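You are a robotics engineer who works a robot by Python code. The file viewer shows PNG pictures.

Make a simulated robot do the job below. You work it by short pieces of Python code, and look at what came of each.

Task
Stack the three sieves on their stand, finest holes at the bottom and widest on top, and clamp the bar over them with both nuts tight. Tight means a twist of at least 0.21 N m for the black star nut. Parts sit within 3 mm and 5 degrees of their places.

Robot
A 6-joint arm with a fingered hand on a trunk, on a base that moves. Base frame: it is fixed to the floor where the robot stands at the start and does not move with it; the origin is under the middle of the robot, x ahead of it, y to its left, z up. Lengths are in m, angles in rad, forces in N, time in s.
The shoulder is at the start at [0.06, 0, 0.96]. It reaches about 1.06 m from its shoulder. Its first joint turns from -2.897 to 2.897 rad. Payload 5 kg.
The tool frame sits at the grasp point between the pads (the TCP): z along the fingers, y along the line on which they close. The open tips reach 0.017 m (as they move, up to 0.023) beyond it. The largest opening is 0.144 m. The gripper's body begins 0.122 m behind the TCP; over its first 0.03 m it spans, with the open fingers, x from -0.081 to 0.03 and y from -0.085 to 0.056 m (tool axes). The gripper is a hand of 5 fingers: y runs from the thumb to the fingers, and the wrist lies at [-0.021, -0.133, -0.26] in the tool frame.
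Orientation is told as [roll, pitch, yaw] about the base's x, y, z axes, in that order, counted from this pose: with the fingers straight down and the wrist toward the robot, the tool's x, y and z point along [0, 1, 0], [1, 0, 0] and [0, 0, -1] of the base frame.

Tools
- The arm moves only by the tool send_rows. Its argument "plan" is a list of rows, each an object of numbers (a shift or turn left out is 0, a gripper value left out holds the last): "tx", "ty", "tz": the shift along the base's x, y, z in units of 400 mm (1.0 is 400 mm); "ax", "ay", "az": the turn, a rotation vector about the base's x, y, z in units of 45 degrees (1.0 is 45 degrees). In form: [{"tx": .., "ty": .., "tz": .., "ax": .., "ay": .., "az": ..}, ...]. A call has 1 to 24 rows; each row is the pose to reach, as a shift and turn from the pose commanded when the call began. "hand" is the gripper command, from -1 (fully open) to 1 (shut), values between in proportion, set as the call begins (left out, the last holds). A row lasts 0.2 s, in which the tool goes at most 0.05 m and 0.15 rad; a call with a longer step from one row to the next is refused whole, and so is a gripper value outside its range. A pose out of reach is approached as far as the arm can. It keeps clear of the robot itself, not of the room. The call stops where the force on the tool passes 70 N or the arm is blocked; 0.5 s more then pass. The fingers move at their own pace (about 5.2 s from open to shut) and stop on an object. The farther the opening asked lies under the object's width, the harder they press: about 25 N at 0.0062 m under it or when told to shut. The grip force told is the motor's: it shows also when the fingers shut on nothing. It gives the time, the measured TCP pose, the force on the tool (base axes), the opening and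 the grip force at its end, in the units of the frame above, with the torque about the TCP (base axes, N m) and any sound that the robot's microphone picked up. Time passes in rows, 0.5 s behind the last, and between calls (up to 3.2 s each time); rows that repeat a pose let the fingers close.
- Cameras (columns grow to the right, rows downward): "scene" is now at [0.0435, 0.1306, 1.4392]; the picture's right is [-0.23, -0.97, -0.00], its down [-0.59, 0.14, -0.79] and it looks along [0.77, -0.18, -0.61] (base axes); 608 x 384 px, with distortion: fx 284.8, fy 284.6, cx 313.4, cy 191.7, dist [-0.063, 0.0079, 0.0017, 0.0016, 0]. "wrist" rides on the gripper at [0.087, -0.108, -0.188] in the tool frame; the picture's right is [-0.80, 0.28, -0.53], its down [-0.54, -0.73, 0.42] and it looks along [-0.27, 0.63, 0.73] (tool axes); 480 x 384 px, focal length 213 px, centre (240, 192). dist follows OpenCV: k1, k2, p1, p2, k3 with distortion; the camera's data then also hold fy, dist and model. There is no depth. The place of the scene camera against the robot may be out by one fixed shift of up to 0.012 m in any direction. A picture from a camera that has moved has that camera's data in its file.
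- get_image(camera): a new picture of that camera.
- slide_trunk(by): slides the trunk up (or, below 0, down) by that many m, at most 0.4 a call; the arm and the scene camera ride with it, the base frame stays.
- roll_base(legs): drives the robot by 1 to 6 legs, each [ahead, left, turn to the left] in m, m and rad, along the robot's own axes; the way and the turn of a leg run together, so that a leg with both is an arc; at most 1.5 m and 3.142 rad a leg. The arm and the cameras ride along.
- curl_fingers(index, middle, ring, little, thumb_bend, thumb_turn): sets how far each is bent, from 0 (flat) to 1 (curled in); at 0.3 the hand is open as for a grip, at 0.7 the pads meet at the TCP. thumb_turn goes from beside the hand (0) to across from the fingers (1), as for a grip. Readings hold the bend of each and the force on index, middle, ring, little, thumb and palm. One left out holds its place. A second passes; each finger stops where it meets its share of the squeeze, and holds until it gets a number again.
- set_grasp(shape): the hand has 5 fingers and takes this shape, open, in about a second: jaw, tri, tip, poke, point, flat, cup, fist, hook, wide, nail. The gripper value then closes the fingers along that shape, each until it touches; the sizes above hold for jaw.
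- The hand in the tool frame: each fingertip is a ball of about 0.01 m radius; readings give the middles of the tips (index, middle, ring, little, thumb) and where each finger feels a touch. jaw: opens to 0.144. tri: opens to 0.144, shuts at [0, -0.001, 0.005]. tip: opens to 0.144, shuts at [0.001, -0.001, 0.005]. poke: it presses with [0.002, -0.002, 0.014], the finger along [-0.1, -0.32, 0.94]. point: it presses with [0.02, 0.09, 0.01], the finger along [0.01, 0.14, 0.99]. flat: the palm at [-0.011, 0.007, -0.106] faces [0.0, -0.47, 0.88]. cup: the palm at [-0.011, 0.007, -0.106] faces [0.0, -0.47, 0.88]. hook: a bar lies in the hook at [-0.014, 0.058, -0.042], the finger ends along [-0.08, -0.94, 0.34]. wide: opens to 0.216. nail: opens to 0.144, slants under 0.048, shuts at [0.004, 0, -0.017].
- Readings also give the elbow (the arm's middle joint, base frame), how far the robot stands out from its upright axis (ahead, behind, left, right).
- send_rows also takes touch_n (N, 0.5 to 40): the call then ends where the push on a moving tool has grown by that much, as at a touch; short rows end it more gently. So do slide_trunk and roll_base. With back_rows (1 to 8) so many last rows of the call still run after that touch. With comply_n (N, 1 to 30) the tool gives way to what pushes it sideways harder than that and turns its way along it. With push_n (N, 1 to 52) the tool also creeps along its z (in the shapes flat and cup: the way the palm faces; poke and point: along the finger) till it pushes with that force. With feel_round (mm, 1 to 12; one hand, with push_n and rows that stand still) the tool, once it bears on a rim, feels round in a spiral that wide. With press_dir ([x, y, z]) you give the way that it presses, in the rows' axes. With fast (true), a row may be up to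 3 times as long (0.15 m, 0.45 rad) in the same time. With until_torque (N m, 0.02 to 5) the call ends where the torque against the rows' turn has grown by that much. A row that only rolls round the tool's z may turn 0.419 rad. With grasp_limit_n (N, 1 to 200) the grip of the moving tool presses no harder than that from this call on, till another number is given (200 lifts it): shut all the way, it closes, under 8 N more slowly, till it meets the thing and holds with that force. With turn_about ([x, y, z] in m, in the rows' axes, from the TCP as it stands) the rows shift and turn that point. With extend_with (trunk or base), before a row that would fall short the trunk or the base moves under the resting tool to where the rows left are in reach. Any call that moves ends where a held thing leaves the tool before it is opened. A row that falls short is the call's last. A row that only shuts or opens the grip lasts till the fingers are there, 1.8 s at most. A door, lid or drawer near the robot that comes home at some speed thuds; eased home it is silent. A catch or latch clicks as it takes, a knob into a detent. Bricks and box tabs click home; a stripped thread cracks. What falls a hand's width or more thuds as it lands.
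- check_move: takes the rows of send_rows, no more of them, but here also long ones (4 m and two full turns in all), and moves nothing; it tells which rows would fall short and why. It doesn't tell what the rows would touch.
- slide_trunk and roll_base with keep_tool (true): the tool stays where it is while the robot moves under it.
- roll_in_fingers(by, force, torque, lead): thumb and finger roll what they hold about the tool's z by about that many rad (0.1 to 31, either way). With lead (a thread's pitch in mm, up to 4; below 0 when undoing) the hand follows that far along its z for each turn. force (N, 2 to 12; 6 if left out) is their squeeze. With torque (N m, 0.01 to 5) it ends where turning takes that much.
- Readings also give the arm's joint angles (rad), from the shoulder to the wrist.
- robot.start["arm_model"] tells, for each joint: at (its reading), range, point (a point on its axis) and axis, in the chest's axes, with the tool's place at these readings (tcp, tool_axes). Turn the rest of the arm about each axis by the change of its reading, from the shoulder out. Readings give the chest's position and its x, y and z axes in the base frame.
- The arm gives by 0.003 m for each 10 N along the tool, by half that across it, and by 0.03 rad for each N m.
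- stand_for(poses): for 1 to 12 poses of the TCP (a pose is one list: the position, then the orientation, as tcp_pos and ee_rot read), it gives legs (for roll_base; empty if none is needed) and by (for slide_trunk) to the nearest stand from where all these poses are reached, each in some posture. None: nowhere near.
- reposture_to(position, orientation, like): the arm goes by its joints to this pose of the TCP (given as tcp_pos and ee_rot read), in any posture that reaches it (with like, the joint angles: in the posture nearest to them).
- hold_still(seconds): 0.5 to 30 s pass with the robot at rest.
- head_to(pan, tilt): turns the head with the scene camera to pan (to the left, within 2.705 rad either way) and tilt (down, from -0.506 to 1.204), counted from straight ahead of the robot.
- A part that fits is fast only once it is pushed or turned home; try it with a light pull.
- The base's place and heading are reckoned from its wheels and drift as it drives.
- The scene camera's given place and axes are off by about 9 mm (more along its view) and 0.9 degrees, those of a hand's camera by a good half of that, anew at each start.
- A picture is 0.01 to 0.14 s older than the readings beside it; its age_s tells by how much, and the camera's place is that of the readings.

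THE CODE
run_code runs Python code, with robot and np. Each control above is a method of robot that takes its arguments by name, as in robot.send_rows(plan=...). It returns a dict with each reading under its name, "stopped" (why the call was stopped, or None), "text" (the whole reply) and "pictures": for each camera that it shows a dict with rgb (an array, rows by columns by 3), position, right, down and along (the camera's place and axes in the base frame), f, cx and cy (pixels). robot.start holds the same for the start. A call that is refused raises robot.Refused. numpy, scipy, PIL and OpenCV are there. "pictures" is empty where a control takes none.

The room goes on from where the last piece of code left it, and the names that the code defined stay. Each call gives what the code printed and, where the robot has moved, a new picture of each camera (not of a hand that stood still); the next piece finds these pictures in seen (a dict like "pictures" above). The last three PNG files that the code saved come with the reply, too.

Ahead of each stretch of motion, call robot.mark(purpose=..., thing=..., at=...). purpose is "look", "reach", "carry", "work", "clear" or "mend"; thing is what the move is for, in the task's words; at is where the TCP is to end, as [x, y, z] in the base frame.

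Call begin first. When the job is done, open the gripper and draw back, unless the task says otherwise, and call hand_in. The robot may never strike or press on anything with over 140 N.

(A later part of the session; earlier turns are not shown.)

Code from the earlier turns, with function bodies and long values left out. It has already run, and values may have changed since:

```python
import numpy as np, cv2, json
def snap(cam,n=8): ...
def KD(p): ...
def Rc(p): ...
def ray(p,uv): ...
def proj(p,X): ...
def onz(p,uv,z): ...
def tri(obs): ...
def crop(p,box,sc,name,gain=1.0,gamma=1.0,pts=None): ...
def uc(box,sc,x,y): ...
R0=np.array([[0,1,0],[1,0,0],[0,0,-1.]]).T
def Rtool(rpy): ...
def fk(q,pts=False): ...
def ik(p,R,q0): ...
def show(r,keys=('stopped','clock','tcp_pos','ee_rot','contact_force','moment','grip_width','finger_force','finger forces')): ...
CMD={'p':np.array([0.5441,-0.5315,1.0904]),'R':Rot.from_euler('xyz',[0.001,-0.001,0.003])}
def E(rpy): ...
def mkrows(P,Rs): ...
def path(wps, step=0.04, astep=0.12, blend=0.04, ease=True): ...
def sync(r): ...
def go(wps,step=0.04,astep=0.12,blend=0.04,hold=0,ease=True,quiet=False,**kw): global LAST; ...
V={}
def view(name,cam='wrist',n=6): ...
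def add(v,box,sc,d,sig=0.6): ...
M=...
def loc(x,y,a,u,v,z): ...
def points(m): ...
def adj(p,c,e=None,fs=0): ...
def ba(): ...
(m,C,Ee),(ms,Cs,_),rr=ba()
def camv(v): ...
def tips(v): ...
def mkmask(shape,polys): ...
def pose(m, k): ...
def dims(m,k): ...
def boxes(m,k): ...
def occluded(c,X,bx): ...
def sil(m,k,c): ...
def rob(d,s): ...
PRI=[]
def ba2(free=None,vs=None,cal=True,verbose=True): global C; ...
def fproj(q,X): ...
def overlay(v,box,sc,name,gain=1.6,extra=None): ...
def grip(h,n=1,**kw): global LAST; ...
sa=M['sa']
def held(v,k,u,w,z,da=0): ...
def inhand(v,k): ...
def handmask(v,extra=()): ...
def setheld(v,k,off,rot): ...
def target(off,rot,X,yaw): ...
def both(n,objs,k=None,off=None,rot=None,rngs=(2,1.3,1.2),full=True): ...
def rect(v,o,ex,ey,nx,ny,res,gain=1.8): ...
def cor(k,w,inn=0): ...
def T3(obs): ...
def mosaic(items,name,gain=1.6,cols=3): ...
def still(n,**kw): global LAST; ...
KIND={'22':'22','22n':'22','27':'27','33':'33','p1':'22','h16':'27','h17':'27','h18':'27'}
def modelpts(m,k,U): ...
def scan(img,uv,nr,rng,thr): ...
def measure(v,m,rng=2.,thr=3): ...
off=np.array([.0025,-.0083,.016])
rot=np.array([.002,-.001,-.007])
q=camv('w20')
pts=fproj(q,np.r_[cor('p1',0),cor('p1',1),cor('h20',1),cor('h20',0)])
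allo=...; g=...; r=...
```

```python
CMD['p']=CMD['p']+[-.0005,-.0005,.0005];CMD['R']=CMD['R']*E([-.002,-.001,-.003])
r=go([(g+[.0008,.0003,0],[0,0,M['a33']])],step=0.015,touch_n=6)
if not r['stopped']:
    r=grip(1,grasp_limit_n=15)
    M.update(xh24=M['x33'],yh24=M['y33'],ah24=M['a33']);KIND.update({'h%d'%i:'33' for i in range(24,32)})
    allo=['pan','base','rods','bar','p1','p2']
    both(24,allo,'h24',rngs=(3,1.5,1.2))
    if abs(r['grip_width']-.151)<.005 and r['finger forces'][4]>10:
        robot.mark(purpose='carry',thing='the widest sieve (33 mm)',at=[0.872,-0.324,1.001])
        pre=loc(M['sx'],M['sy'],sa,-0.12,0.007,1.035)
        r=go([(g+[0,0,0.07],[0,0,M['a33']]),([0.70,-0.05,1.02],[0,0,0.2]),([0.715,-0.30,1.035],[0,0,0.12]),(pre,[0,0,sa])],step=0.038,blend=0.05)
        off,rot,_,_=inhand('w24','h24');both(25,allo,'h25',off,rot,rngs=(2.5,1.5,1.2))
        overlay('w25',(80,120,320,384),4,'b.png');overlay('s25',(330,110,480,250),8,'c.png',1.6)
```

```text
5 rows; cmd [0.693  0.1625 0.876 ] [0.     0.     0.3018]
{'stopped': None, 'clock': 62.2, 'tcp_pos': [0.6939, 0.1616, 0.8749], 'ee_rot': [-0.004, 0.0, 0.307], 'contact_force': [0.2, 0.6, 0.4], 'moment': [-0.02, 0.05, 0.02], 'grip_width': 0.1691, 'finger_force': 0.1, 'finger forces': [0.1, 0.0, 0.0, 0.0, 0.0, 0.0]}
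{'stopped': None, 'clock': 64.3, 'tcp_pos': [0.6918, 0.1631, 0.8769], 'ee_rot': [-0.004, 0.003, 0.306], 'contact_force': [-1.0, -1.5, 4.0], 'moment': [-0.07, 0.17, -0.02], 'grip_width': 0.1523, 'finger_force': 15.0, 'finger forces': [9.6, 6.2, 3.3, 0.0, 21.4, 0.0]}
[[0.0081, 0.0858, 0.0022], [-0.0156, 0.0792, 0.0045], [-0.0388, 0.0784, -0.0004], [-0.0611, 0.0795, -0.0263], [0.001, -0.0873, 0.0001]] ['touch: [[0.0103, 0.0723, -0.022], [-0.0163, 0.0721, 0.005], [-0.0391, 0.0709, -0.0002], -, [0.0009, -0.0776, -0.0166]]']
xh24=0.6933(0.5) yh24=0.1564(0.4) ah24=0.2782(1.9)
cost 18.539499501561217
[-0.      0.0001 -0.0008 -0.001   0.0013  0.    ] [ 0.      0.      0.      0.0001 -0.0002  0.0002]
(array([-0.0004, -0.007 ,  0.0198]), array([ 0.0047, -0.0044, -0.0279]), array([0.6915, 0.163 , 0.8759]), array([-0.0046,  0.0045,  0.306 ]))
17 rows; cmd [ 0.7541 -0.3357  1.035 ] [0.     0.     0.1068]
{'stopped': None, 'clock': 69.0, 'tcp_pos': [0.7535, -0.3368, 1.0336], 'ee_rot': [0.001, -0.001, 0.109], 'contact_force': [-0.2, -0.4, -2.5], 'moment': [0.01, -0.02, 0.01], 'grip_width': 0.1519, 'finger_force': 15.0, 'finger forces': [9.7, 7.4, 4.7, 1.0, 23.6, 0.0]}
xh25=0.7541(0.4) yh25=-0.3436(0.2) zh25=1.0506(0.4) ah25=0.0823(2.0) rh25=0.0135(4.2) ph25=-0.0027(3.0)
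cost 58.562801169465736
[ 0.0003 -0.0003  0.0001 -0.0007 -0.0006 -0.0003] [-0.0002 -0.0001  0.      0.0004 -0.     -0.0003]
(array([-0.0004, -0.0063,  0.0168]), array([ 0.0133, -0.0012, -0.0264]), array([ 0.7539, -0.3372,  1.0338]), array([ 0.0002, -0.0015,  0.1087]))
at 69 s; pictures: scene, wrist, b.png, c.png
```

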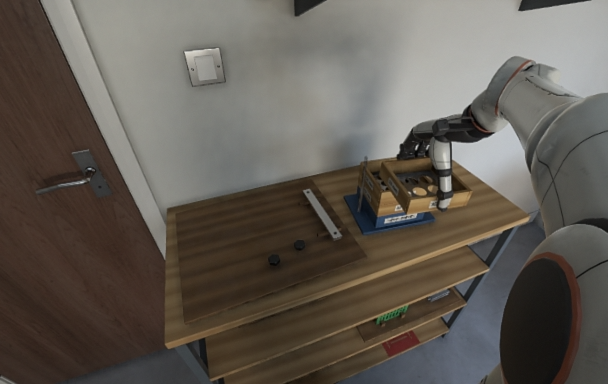

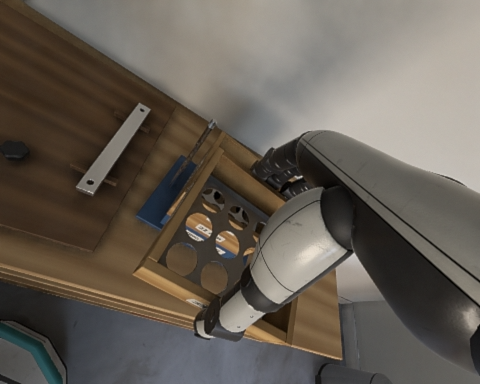

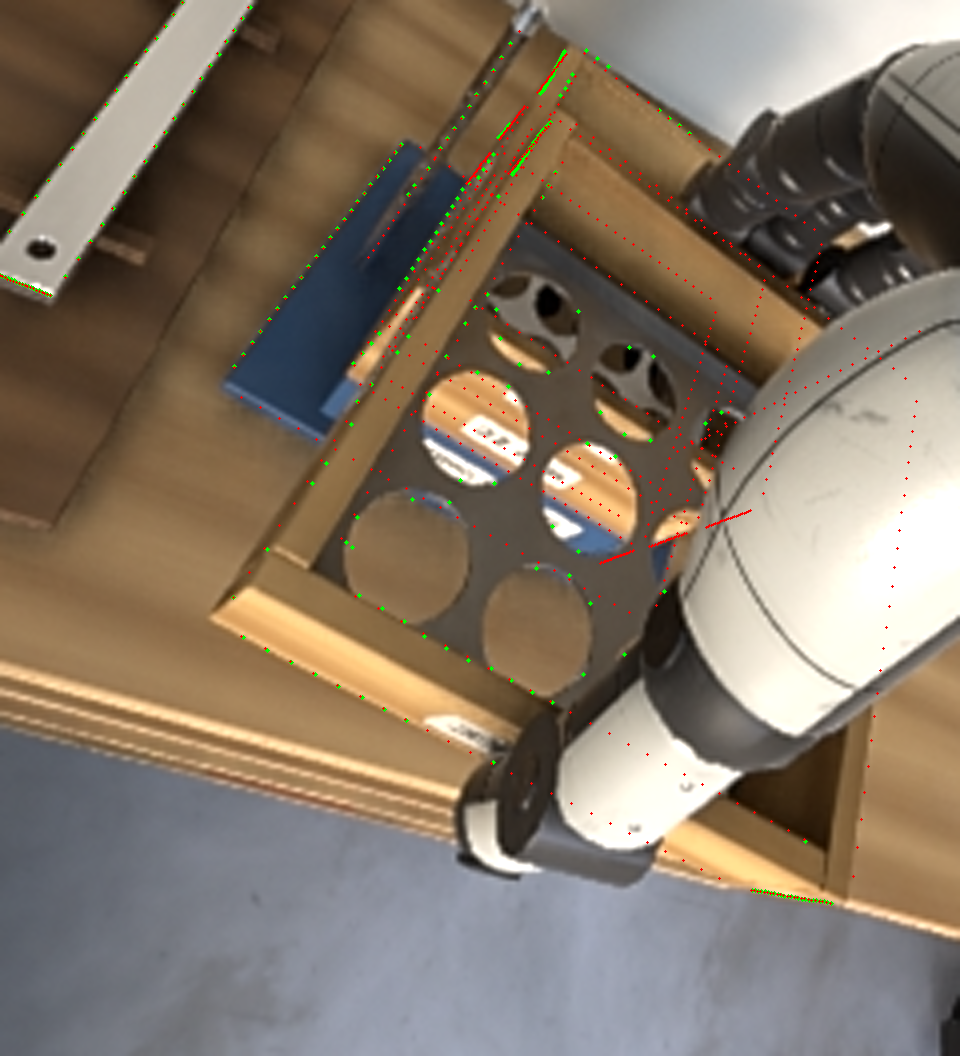

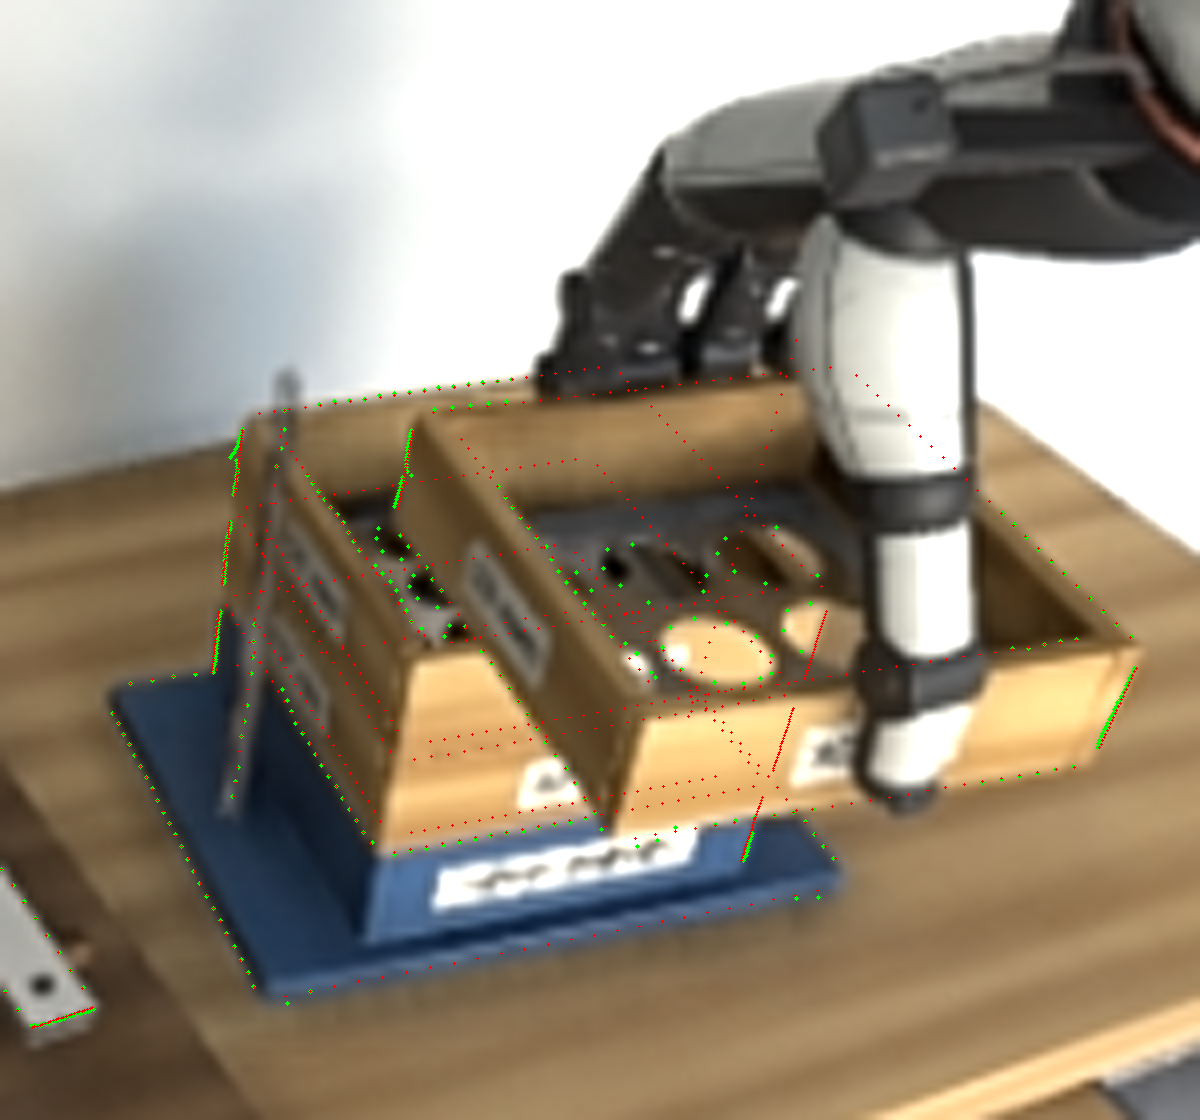

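```python
off=np.array([-.0004,-.0064,.017]);rot=np.array([.010,-.002,-.027])
tp,Rt=target(off,rot,[M['xp2']-.0006,M['yp2']-.0002,M['zp2']+.042],.102);print(tp,Rt.as_euler('xyz'))
r=go([(tp+[0,0,.028],Rt),(tp+[0,0,.011],Rt)],step=0.022,blend=0.015)
def tiltprior(k,r0,p0,s=.002): return lambda m:np.array([m.get('r'+k,r0)-r0,m.get('p'+k,p0)-p0])/s
a=(E(r['ee_rot'])*E(rot)).as_euler('xyz');PRI.append(tiltprior('h26',a[0],a[1]))
both(26,allo,'h26',off,rot,rngs=(1.5,1.2));PRI.pop()
q=camv('w26');pts=fproj(q,np.r_[cor('p2',0),cor('p2',1),cor('h26',1),cor('h26',0)])
crop(V['w26'],(110,245,310,365),7,'a.png',1.3,pts=pts)
overlay('w26',(80,120,320,384),4,'b.png');overlay('s26',(330,110,480,250),8,'c.png',1.6)
```

```text
[ 0.8731 -0.3249  1.0021] [-0.0099  0.0023  0.129 ]
8 rows; cmd [ 0.8731 -0.3249  1.0131] [-0.0099  0.0023  0.129 ]
{'stopped': None, 'clock': 71.5, 'tcp_pos': [0.8719, -0.3246, 1.0124], 'ee_rot': [-0.007, 0.003, 0.127], 'contact_force': [0.5, 0.5, -3.0], 'moment': [0.01, 0.0, 0.01], 'grip_width': 0.152, 'finger_force': 14.9, 'finger forces': [10.1, 6.9, 4.8, 0.9, 23.3, 0.0]}
xh26=0.8720(0.2) yh26=-0.3304(0.2) zh26=1.0315(0.4) ah26=0.0989(2.1) rh26=0.0030(1.6) ph26=0.0005(1.7)
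cost 51.86936947425997
[-0.0008 -0.0004 -0.0003 -0.0016 -0.     -0.0014] [-0.0002 -0.      0.0002 -0.0002 -0.0001  0.0002]
(array([ 0.0003, -0.0052,  0.0193]), array([ 0.0116, -0.0024, -0.0266]), array([ 0.871 , -0.3254,  1.0122]), array([-0.0086,  0.0032,  0.1256]))
at 72 s; pictures: scene, wrist, a.png, b.png, c.png
```

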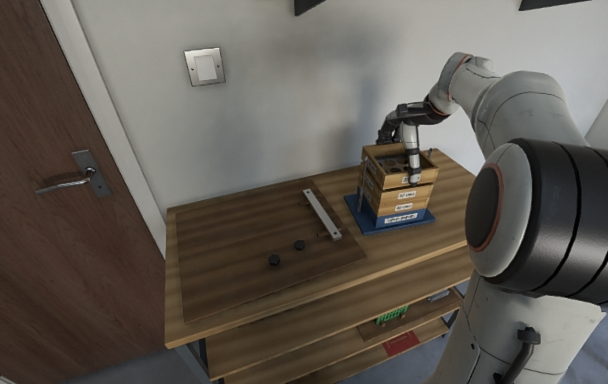

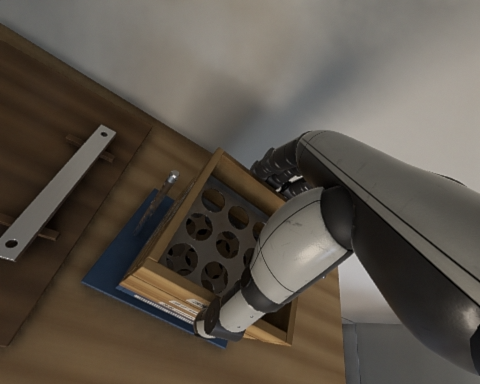

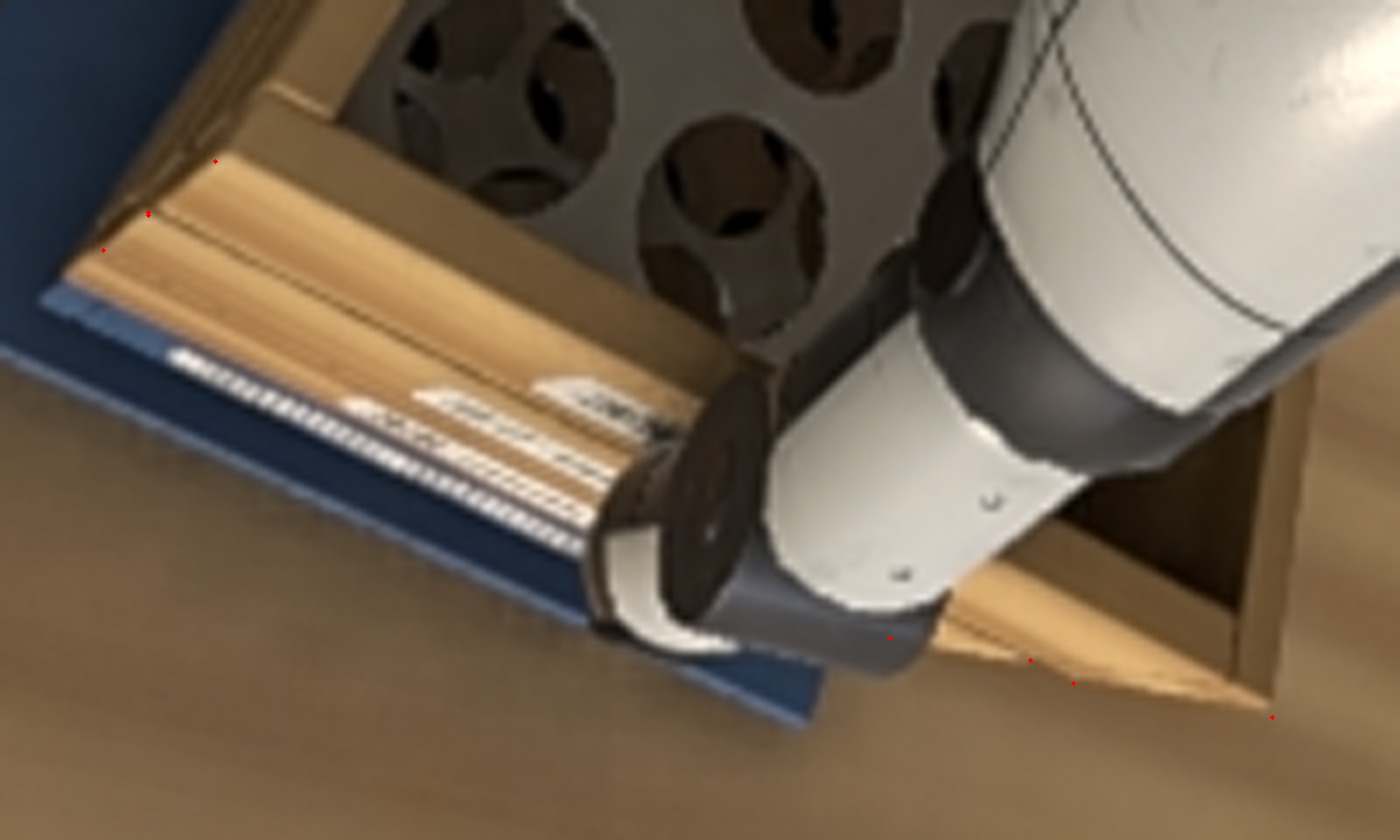

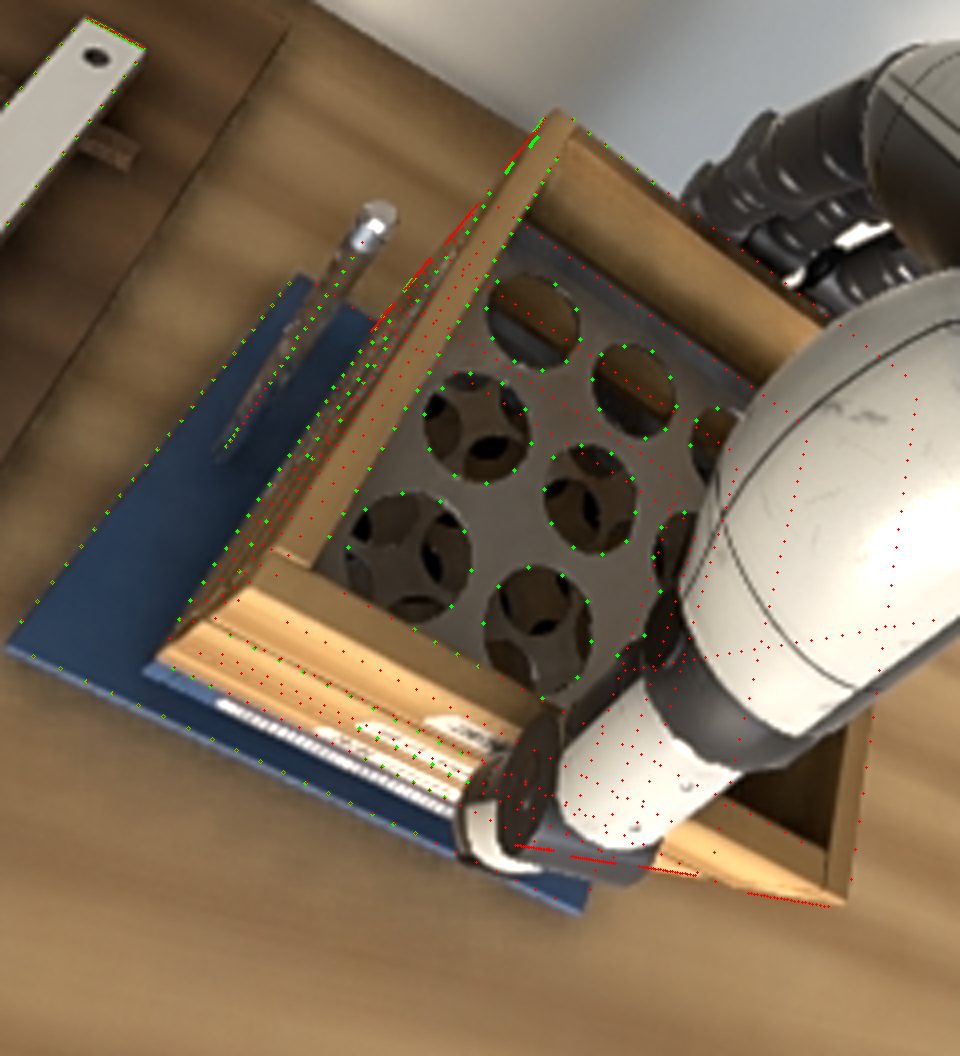

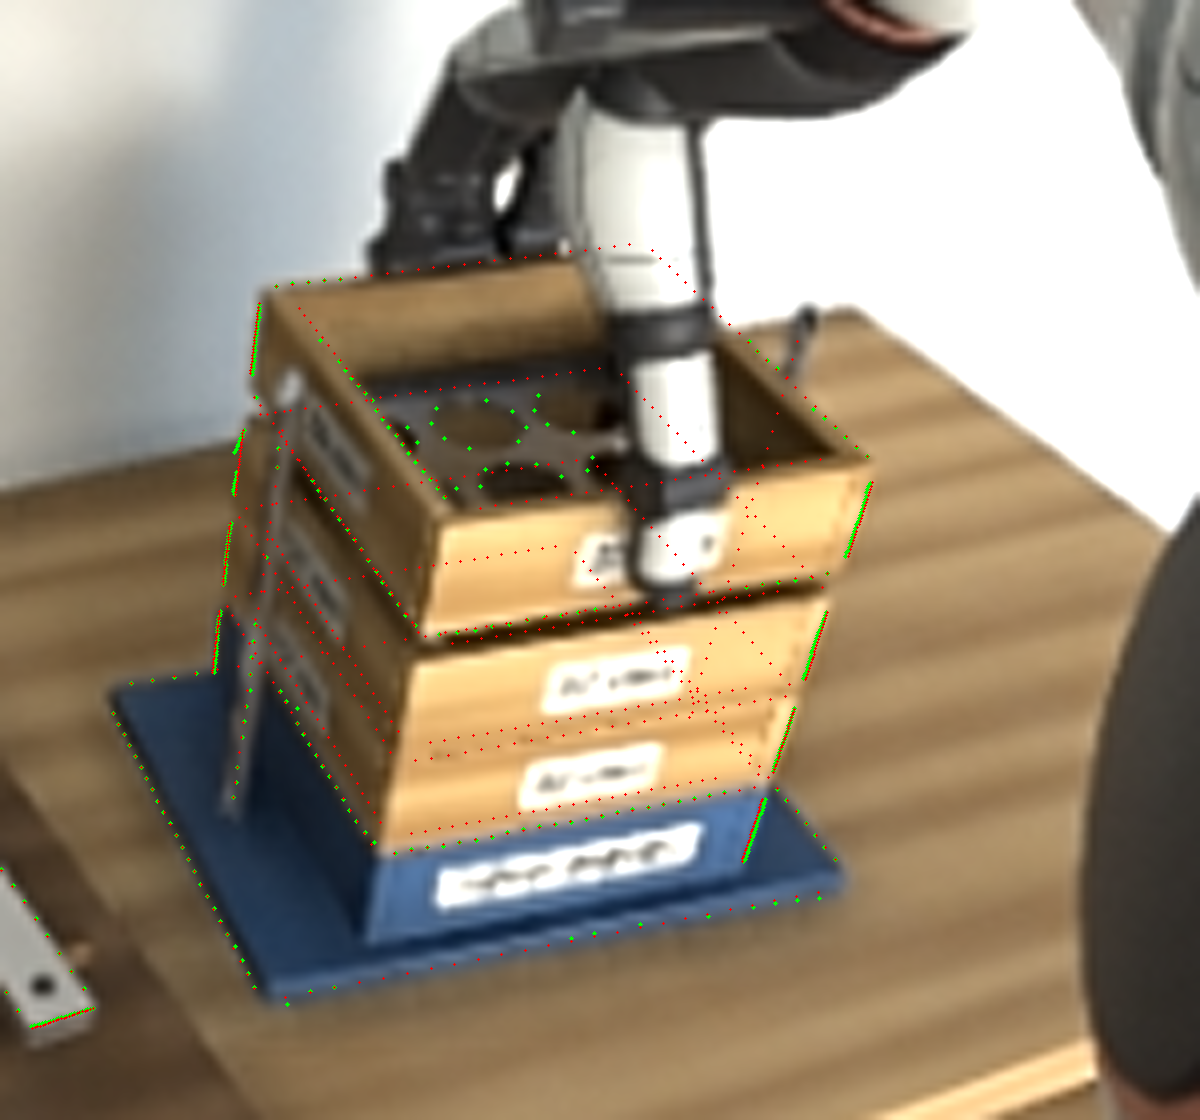

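```python
c0=CMD['p'].copy();Rn=E([0,0,.002])*CMD['R']
r=go([(c0+[.0015,-.0007,-.001],Rn),(c0+[.0015,-.0007,-.003],Rn)],step=0.002,blend=.0005,ease=False,hold=7,push_n=3)
print([l for l in r['text'].split('\n') if 'touch' in l or 'mean' in l])
a=(E(r['ee_rot'])*E(rot)).as_euler('xyz');PRI.append(tiltprior('h27',a[0],a[1],.004))
both(27,allo,'h27',off,rot,rngs=(2,1.2));PRI.pop()
crop(V['w27'],(80,120,320,384),4,'b.png',1.4);crop(V['s27'],(330,110,480,250),8,'c.png',1.4)
```

```text
9 rows; cmd [ 0.8731 -0.3261  1.002 ] [-0.01   0.001  0.136]
{'stopped': None, 'clock': 73.6, 'tcp_pos': [0.8731, -0.3261, 1.002], 'ee_rot': [-0.01, 0.001, 0.136], 'contact_force': [0.0, 0.1, 0.8], 'moment': [-0.02, -0.05, -0.04], 'grip_width': 0.152, 'finger_force': 14.7, 'finger forces': [10.3, 6.9, 4.6, 1.0, 23.5, 0.1]}
['mean force: [-0.06, 0.21, -1.7]', 'touch: [[0.0104, 0.0722, -0.0207], [-0.015, 0.0713, 0.006], [-0.0375, 0.0704, 0.0], [-0.06, 0.0698, -0.02], [0.0021, -0.0782, -0.0191]]']
xh27=0.8744(0.3) yh27=-0.3314(0.2) zh27=1.0196(0.4) ah27=0.1062(2.2) rh27=0.0015(2.3) ph27=-0.0024(3.3)
cost 43.91597050772027
[-0.0005  0.0001 -0.0004 -0.001   0.0006  0.0001] [-0.0001  0.      0.0001 -0.0006  0.      0.0005]
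(array([ 0.0012, -0.0056,  0.018 ]), array([ 0.0125, -0.0038, -0.0299]), array([ 0.8725, -0.3262,  1.0016]), array([-0.0109,  0.0018,  0.1361]))
at 74 s; pictures: scene, wrist, b.png, c.png
```

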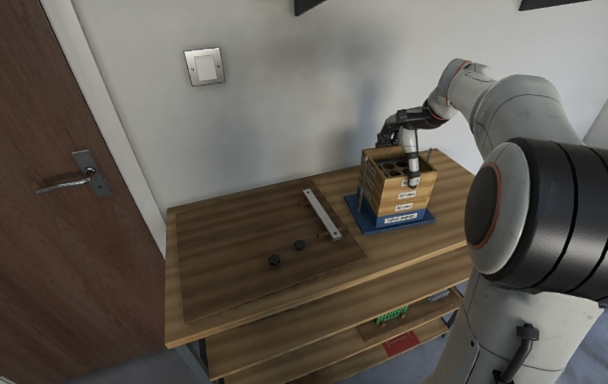

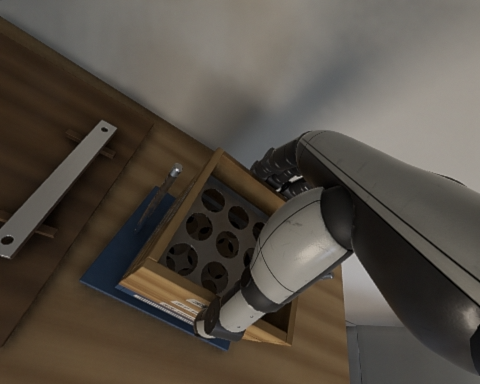

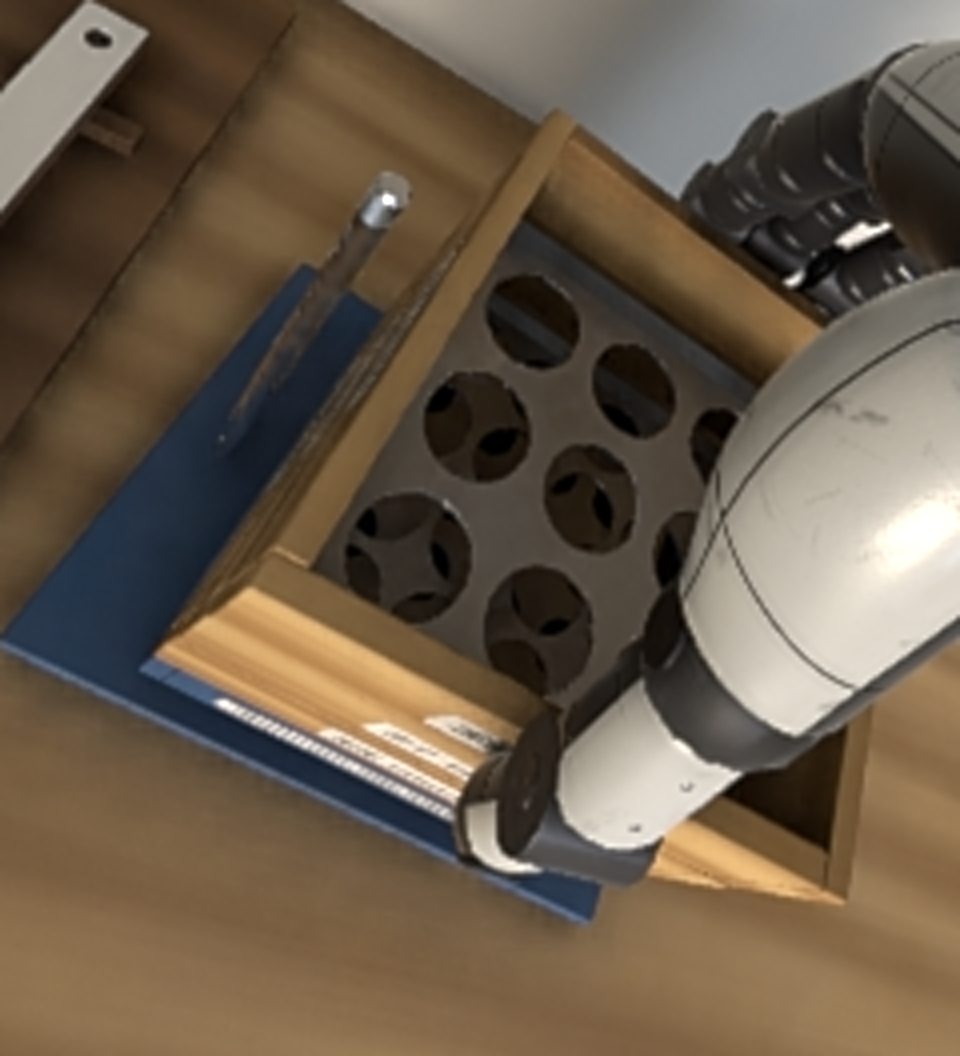

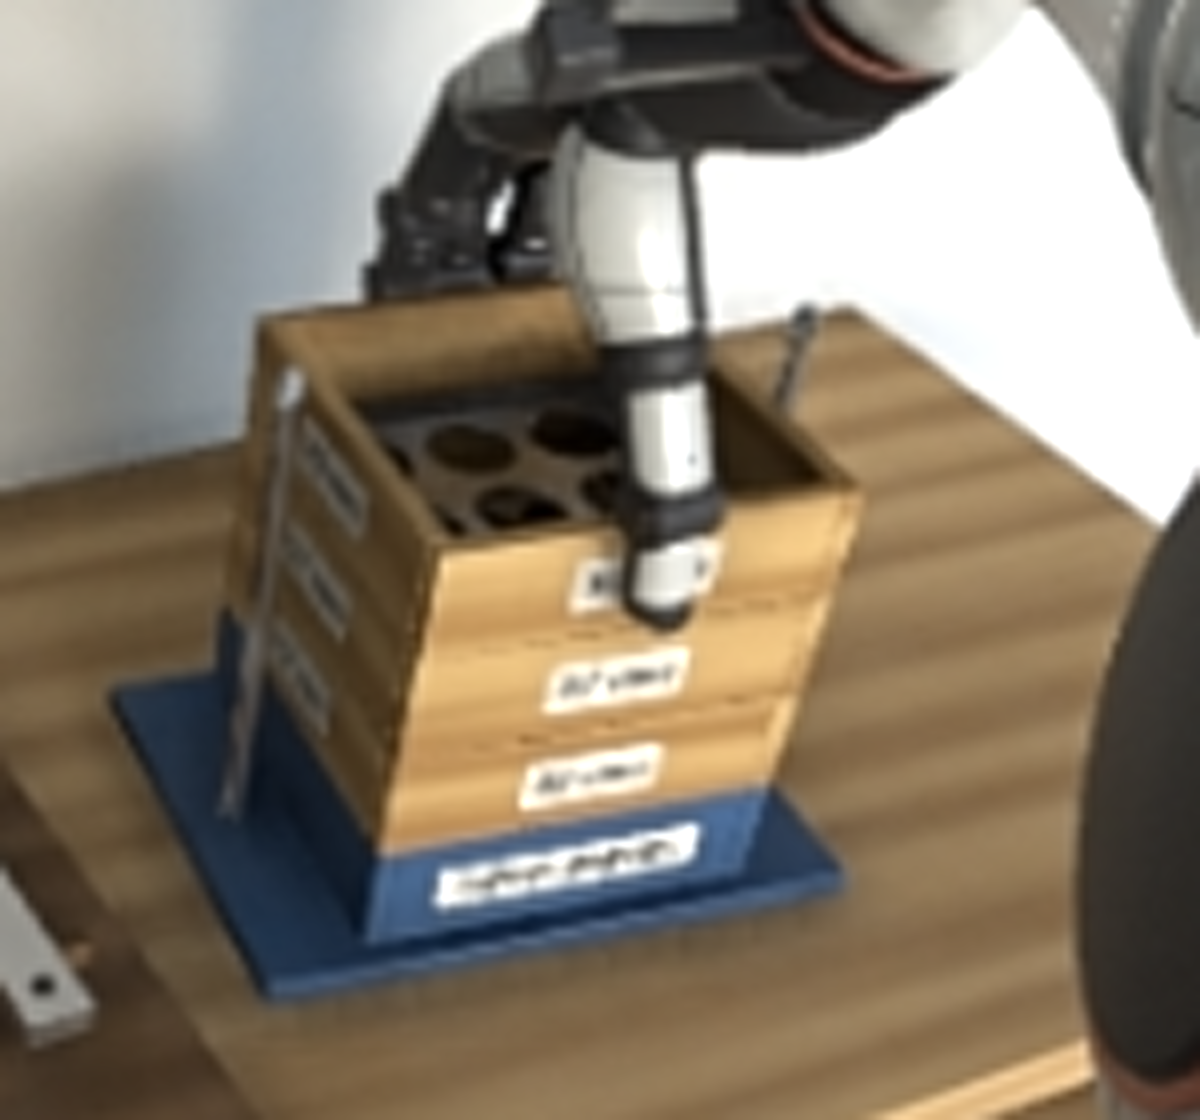

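```python
robot.mark(purpose='clear',thing='the widest sieve (33 mm)',at=[0.87,-0.315,1.08])
r=grip(-0.57);sync(r)
r=go([(CMD['p']+[0,0,.05],[0,0,.125]),([0.87,-0.315,1.08],[0,0,.08])],step=0.03,blend=.02)
M.update(xp3=M['xp2'],yp3=M['yp2'],zp3=1.0193,ap3=.103,rp3=0.,pp3=0.);KIND['p3']='33'
both(28,allo,'p3',rngs=(1.5,1.2));M.pop('rp3');M.pop('pp3');allo=allo+['p3']
robot.mark(purpose='reach',thing='the bar',at=[0.865,-0.119,0.874])
r=LAST=robot.set_grasp(shape='tri');print(r['fingertips'],r['bend'],r['grip_width'])
both(29,allo)
overlay('w28',(80,150,340,384),4,'a.png');crop(V['s29'],(330,70,480,250),7,'c.png',1.4)
```

```text
{'stopped': None, 'clock': 75.1, 'tcp_pos': [0.8739, -0.3254, 0.9995], 'ee_rot': [-0.008, 0.003, 0.136], 'contact_force': [0.4, 0.5, -1.0], 'moment': [-0.01, 0.0, 0.05], 'grip_width': 0.1686, 'finger_force': 0.1, 'finger forces': [0.0, 0.0, 0.1, 0.0, 0.0, 0.1]}
[[0.0088, 0.0937, -0.0029], [-0.0151, 0.0949, -0.0022], [-0.0387, 0.0963, -0.0072], [-0.0601, 0.0911, -0.0335], [0.0005, -0.095, -0.0053]] []
5 rows; cmd [ 0.87  -0.315  1.08 ] [0.   0.   0.08]
{'stopped': None, 'clock': 76.5, 'tcp_pos': [0.8698, -0.3142, 1.0813], 'ee_rot': [0.001, -0.004, 0.074], 'contact_force': [0.0, 0.3, 0.9], 'moment': [-0.01, -0.02, 0.02], 'grip_width': 0.1685, 'finger_force': 0.1, 'finger forces': [0.1, 0.0, 0.0, 0.0, 0.0, 0.1]}
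xp3=0.8741(0.3) yp3=-0.3315(0.2) zp3=1.0193(0.5) ap3=0.1080(2.3) rp3=0.0036(3.3) pp3=-0.0064(3.6)
cost 48.67871680823208
[-0.0004  0.0004  0.0001  0.0008 -0.0001 -0.002 ] [-0.     -0.      0.     -0.0003  0.0001  0.0002]
(array([ 0.0034, -0.018 , -0.0621]), array([ 0.0019, -0.0022,  0.0361]), array([ 0.8692, -0.3138,  1.0814]), array([ 0.0018, -0.0041,  0.072 ]))
[[0.0121, 0.0818, 0.0044], [-0.011, 0.0825, 0.0049], [-0.0359, -0.0096, -0.073], [-0.0511, -0.0127, -0.0832], [0.0006, -0.0831, 0.0028]] [0.3, 0.3, 0.93, 0.94, 0.33, 0.97] 0.1375
bh=0.0001(0.0)
cost 51.816104053544315
[-0.0007  0.0006  0.0003  0.0015  0.0002 -0.0023] [ 0.0001 -0.     -0.     -0.0003  0.0001  0.0002]
at 77 s; pictures: scene, wrist, a.png, c.png
```

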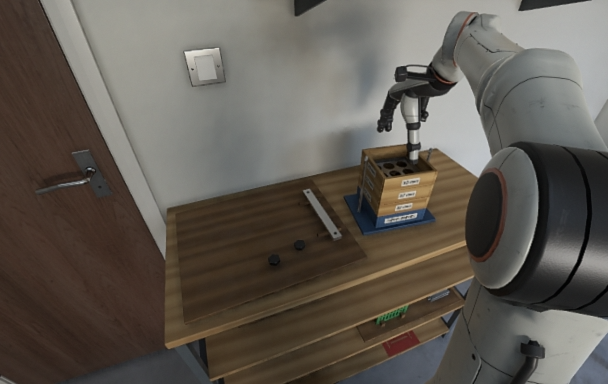

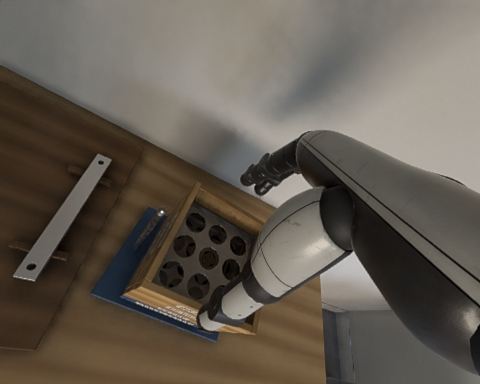

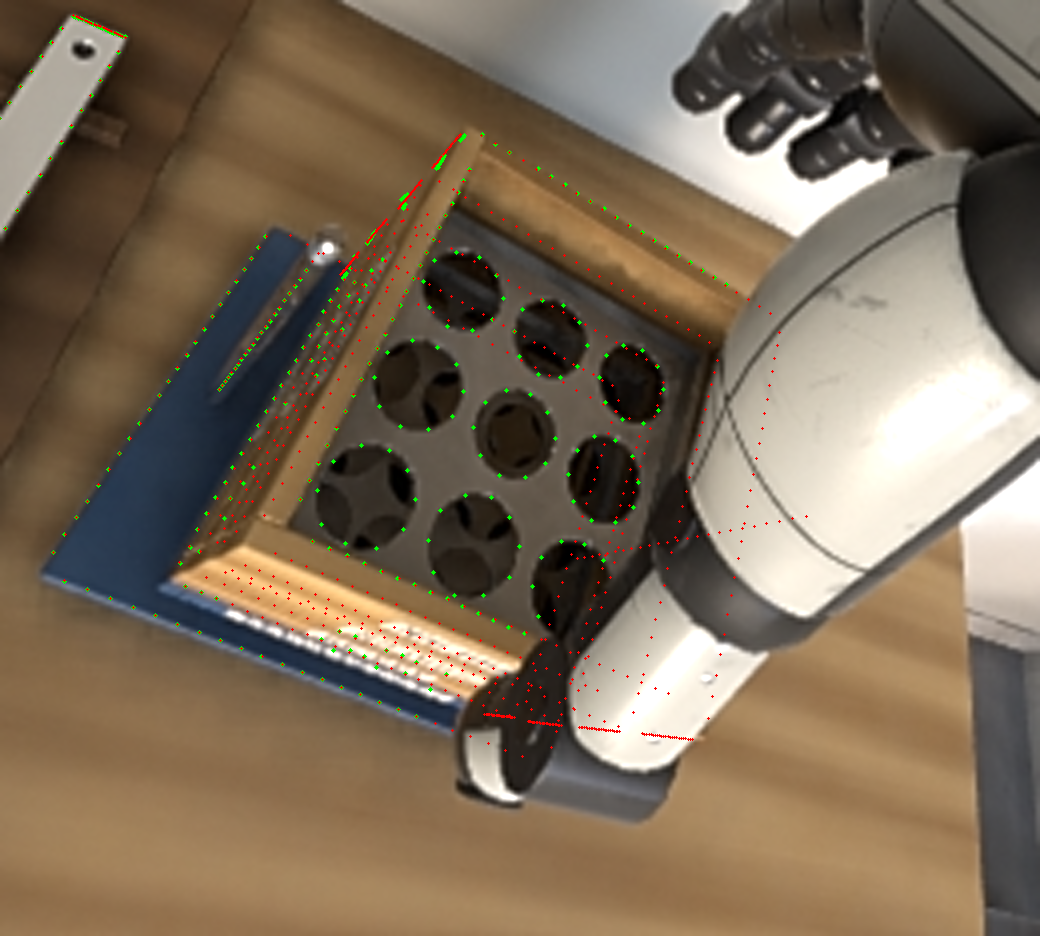

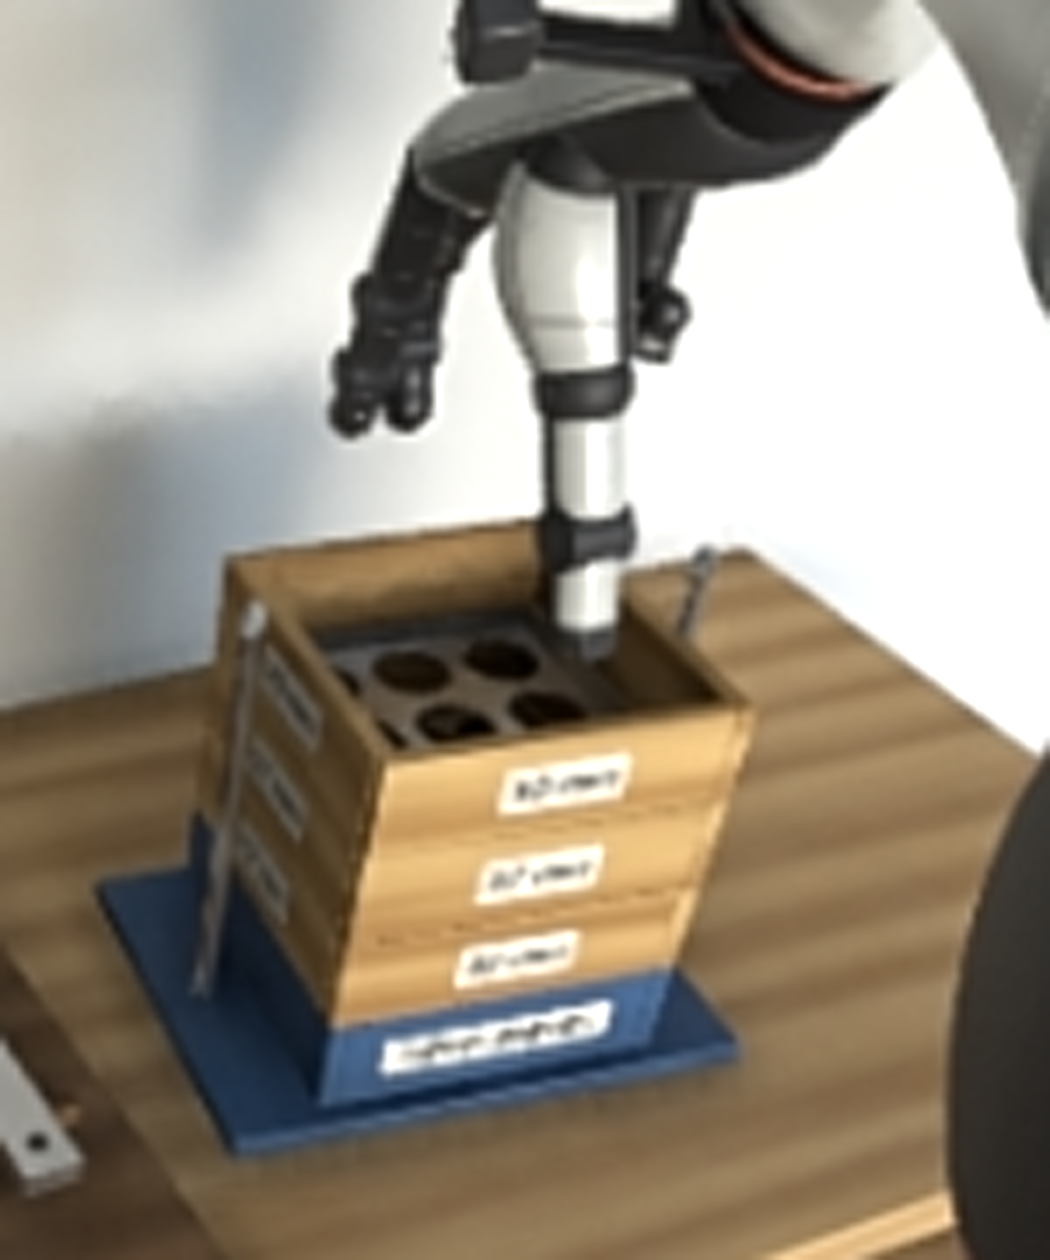

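```python
crop(V['s2'],(280,0,608,40),4,'a.png',1.5);crop(V['w0'],(420,0,480,80),10,'b.png',1.3)
L_=tri([(camv('s2'),(295.5,15.5)),(camv('s0'),(308.5,8))]);Rr=tri([(camv('s2'),(519,10.5)),(camv('s0'),(478.5,3.5)),(camv('w0'),(460.5,60)),(camv('w1'),(461,45.5))]);print(L_,Rr)
t=(Rr[0]-L_[0]);t[2]=0;t/=np.linalg.norm(t);nw=np.array([-t[1],t[0],0]);print(nw)
for uv,X0 in(((326,0),L_[0]),((592,0),Rr[0])):
    o,d=ray(camv('s2'),uv);X=o+d*(t@(X0-o))/(t@d);print(X,nw@(X0-X))
for uv in((457,0),(479,37)):
    o,d=ray(camv('w0'),uv);print(o+d*(nw@(L_[0]-o))/(nw@d))
ya=M['ha']-np.pi/2
wp=[([0.862,-0.20,1.078],[0,0,-.45]),([0.858,-0.11,1.03],[0,0,-1.0]),([M['hx'],M['hy'],0.96],[0,0,ya]),([M['hx'],M['hy'],0.905],[0,0,ya])]
Pp,Rs=path(wp,.035,.12,.04);q=np.array(LAST['joint angles']);ch=np.array(LAST['chest position'])
for p_,R_ in zip(Pp,Rs):
    q,e,sm=ik(p_-ch,R_.as_matrix()@R0,q);J=fk(q,1)[2]+ch
    print(p_,q.round(2),'j6',J[5].round(3),'wall dist',((L_[0]-J[5])@nw).round(3),((L_[0]-J[6])@nw).round(3))
print(robot.check_move(plan=mkrows(Pp,Rs))['text'])
```

```text
(array([ 1.0742, -0.0847,  1.34  ]), [0.0008, 0.0008]) (array([ 1.2435, -0.8535,  1.3406]), [0.0008, 0.0013, 0.0013, 0.0025])
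[0.9766 0.2151 0.    ]
[ 0.8833 -0.1268  1.3864] 0.1954279103407628
[ 1.0394 -0.8984  1.3924] 0.208962395084575
[ 1.2001 -0.6563  1.3983]
[ 1.2353 -0.8162  1.3982]
[ 0.8693 -0.305   1.0798] [ 0.37  0.13  0.    1.45 -0.02  1.14 -0.8 ] j6 [ 0.737 -0.331  1.34 ] wall dist 0.382 0.341
[ 0.8679 -0.2849  1.0795] [ 0.31  0.09  0.    1.5  -0.11  1.09 -0.61] j6 [ 0.734 -0.298  1.34 ] wall dist 0.379 0.338
[ 0.8662 -0.2598  1.079 ] [ 0.23  0.05  0.    1.54 -0.24  1.05 -0.35] j6 [ 0.731 -0.258  1.339] wall dist 0.372 0.333
[ 0.8644 -0.2349  1.0785] [ 0.14  0.03  0.    1.57 -0.4   1.06 -0.09] j6 [ 0.731 -0.217  1.339] wall dist 0.364 0.327
[ 0.8629 -0.2113  1.0757] [ 0.06  0.02  0.    1.58 -0.55  1.09  0.14] j6 [ 0.732 -0.178  1.336] wall dist 0.354 0.32
[ 0.8617 -0.1896  1.07  ] [-0.02  0.03  0.    1.59 -0.7   1.15  0.36] j6 [ 0.735 -0.142  1.33 ] wall dist 0.343 0.312
[ 0.8607 -0.1696  1.0616] [-0.1   0.05  0.    1.59 -0.82  1.23  0.54] j6 [ 0.741 -0.107  1.322] wall dist 0.331 0.303
[ 0.8598 -0.1506  1.0517] [-0.16  0.08  0.    1.57 -0.93  1.32  0.7 ] j6 [ 0.748 -0.075  1.312] wall dist 0.317 0.293
[ 0.8591 -0.1329  1.0407] [-0.22  0.12  0.    1.55 -1.01  1.42  0.83] j6 [ 0.757 -0.045  1.301] wall dist 0.302 0.282
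[ 0.8592 -0.1201  1.026 ] [-0.26  0.17  0.    1.53 -1.08  1.51  0.95] j6 [ 0.767 -0.021  1.286] wall dist 0.286 0.271
[ 0.8603 -0.1142  1.0063] [-0.28  0.22  0.    1.51 -1.12  1.58  1.05] j6 [ 0.781 -0.005  1.266] wall dist 0.27 0.259
[ 0.8626 -0.1163  0.979 ] [-0.29  0.28  0.    1.51 -1.15  1.62  1.16] j6 [0.796 0.001 1.239] wall dist 0.253 0.247
[ 0.8643 -0.1186  0.9454] [-0.29  0.33  0.    1.52 -1.15  1.62  1.27] j6 [0.807 0.004 1.206] wall dist 0.242 0.239
[ 0.8645 -0.1189  0.9185] [-0.29  0.35  0.    1.56 -1.13  1.56  1.33] j6 [0.809 0.004 1.179] wall dist 0.24 0.238
[ 0.8645 -0.1189  0.905 ] [-0.29  0.36  0.    1.58 -1.13  1.53  1.36] j6 [0.809 0.004 1.165] wall dist 0.24 0.238
every row is in reach
fingertips at the last pose, as now bent (base frame): [[0.898, -0.196, 0.9], [0.875, -0.203, 0.9], [0.828, -0.12, 0.98], [0.813, -0.121, 0.989], [0.843, -0.04, 0.902]]
at 77 s; pictures: scene, wrist, a.png, b.png
```

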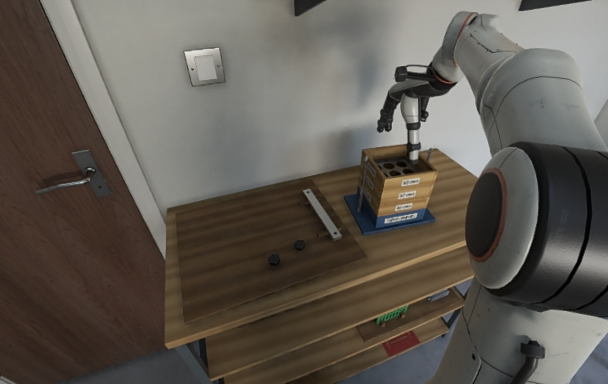

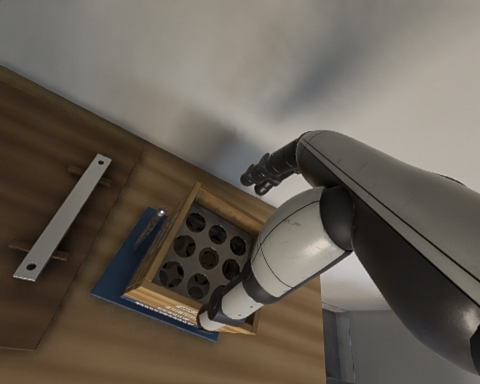

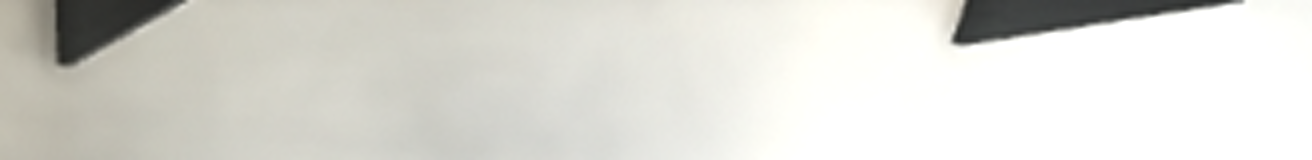

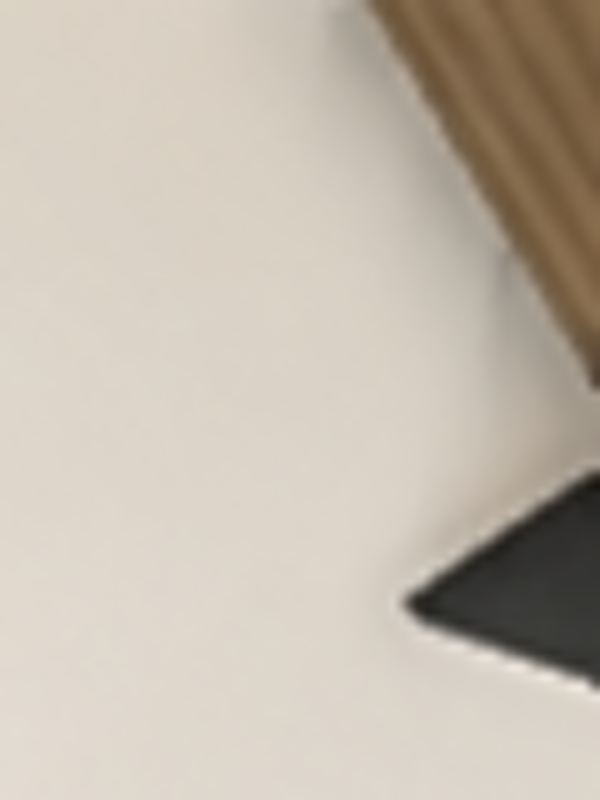

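```python
r=go(wp,.035,.12,.04,hand=0.36);print(r['fingertips'])
HM2=np.array([(690,620),(760,470),(830,405),(930,380),(1020,380),(1200,470),(1440,545),(1440,1152),(1330,1100),(1180,970),(1060,780),(900,900),(760,960),(620,930),(610,800),(660,700)])/3
V['w4m']=V['w4']['mask']
def both(n,objs,k=None,off=None,rot=None,rngs=(2,1.3,1.2),poly=HM2):
    w,s_='w%d'%n,'s%d'%n
    view(w);view(s_,'scene');V[w]['mask']=mkmask((384,480),[poly]);handmask(s_);V[w]['objs']=V[s_]['objs']=objs+([k] if k else [])
    if k and off is not None: setheld(w,k,off,rot)
    for rng in rngs:
        for v in(w,s_): measure(v,M,rng)
        ba2(free=[a+k for a in 'xyzarp' if a+k in M] if k else ['bh'],vs=[w,s_],cal=False,verbose=rng==rngs[-1])
    print(Ee[w],Ee[s_])
    if k: print(inhand(w,k))
del V['w4m']
both(30,allo,rngs=(3,2,1.2));print(inhand('w30','bar'))
overlay('w30',(0,0,480,384),3,'a.png',extra=tips('w30'));overlay('s30',(240,120,400,260),7,'c.png',extra=tips('s30'))
```

```text
15 rows; cmd [ 0.8645 -0.1189  0.905 ] [ 0.      0.     -1.3029]
{'stopped': None, 'clock': 81.5, 'tcp_pos': [0.8654, -0.1201, 0.9037], 'ee_rot': [-0.002, 0.002, -1.302], 'contact_force': [0.3, -0.4, 0.1], 'moment': [-0.03, 0.04, 0.0], 'grip_width': 0.0449, 'finger_force': 0.0, 'finger forces': [0.1, 0.1, 0.0, 0.0, 0.1, 0.0]}
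[[0.0111, 0.0324, 0.0057], [-0.0114, 0.0327, 0.0053], [-0.0345, -0.01, -0.0787], [-0.0519, -0.012, -0.0883], [0.0002, -0.0351, 0.0046]]
bh=0.0001(0.0)
cost 19.737108145949218
[ 0.0014  0.0004 -0.001   0.0016 -0.0005  0.0026] [0. 0. 0. 0. 0. 0.]
(array([-0.0013, -0.0024, -0.0338]), array([-0.0034, -0.0011,  1.5672]), array([ 0.8672, -0.1196,  0.9024]), array([-0.0011,  0.0034, -1.2993]))
at 81 s; pictures: scene, wrist, a.png, c.png
```

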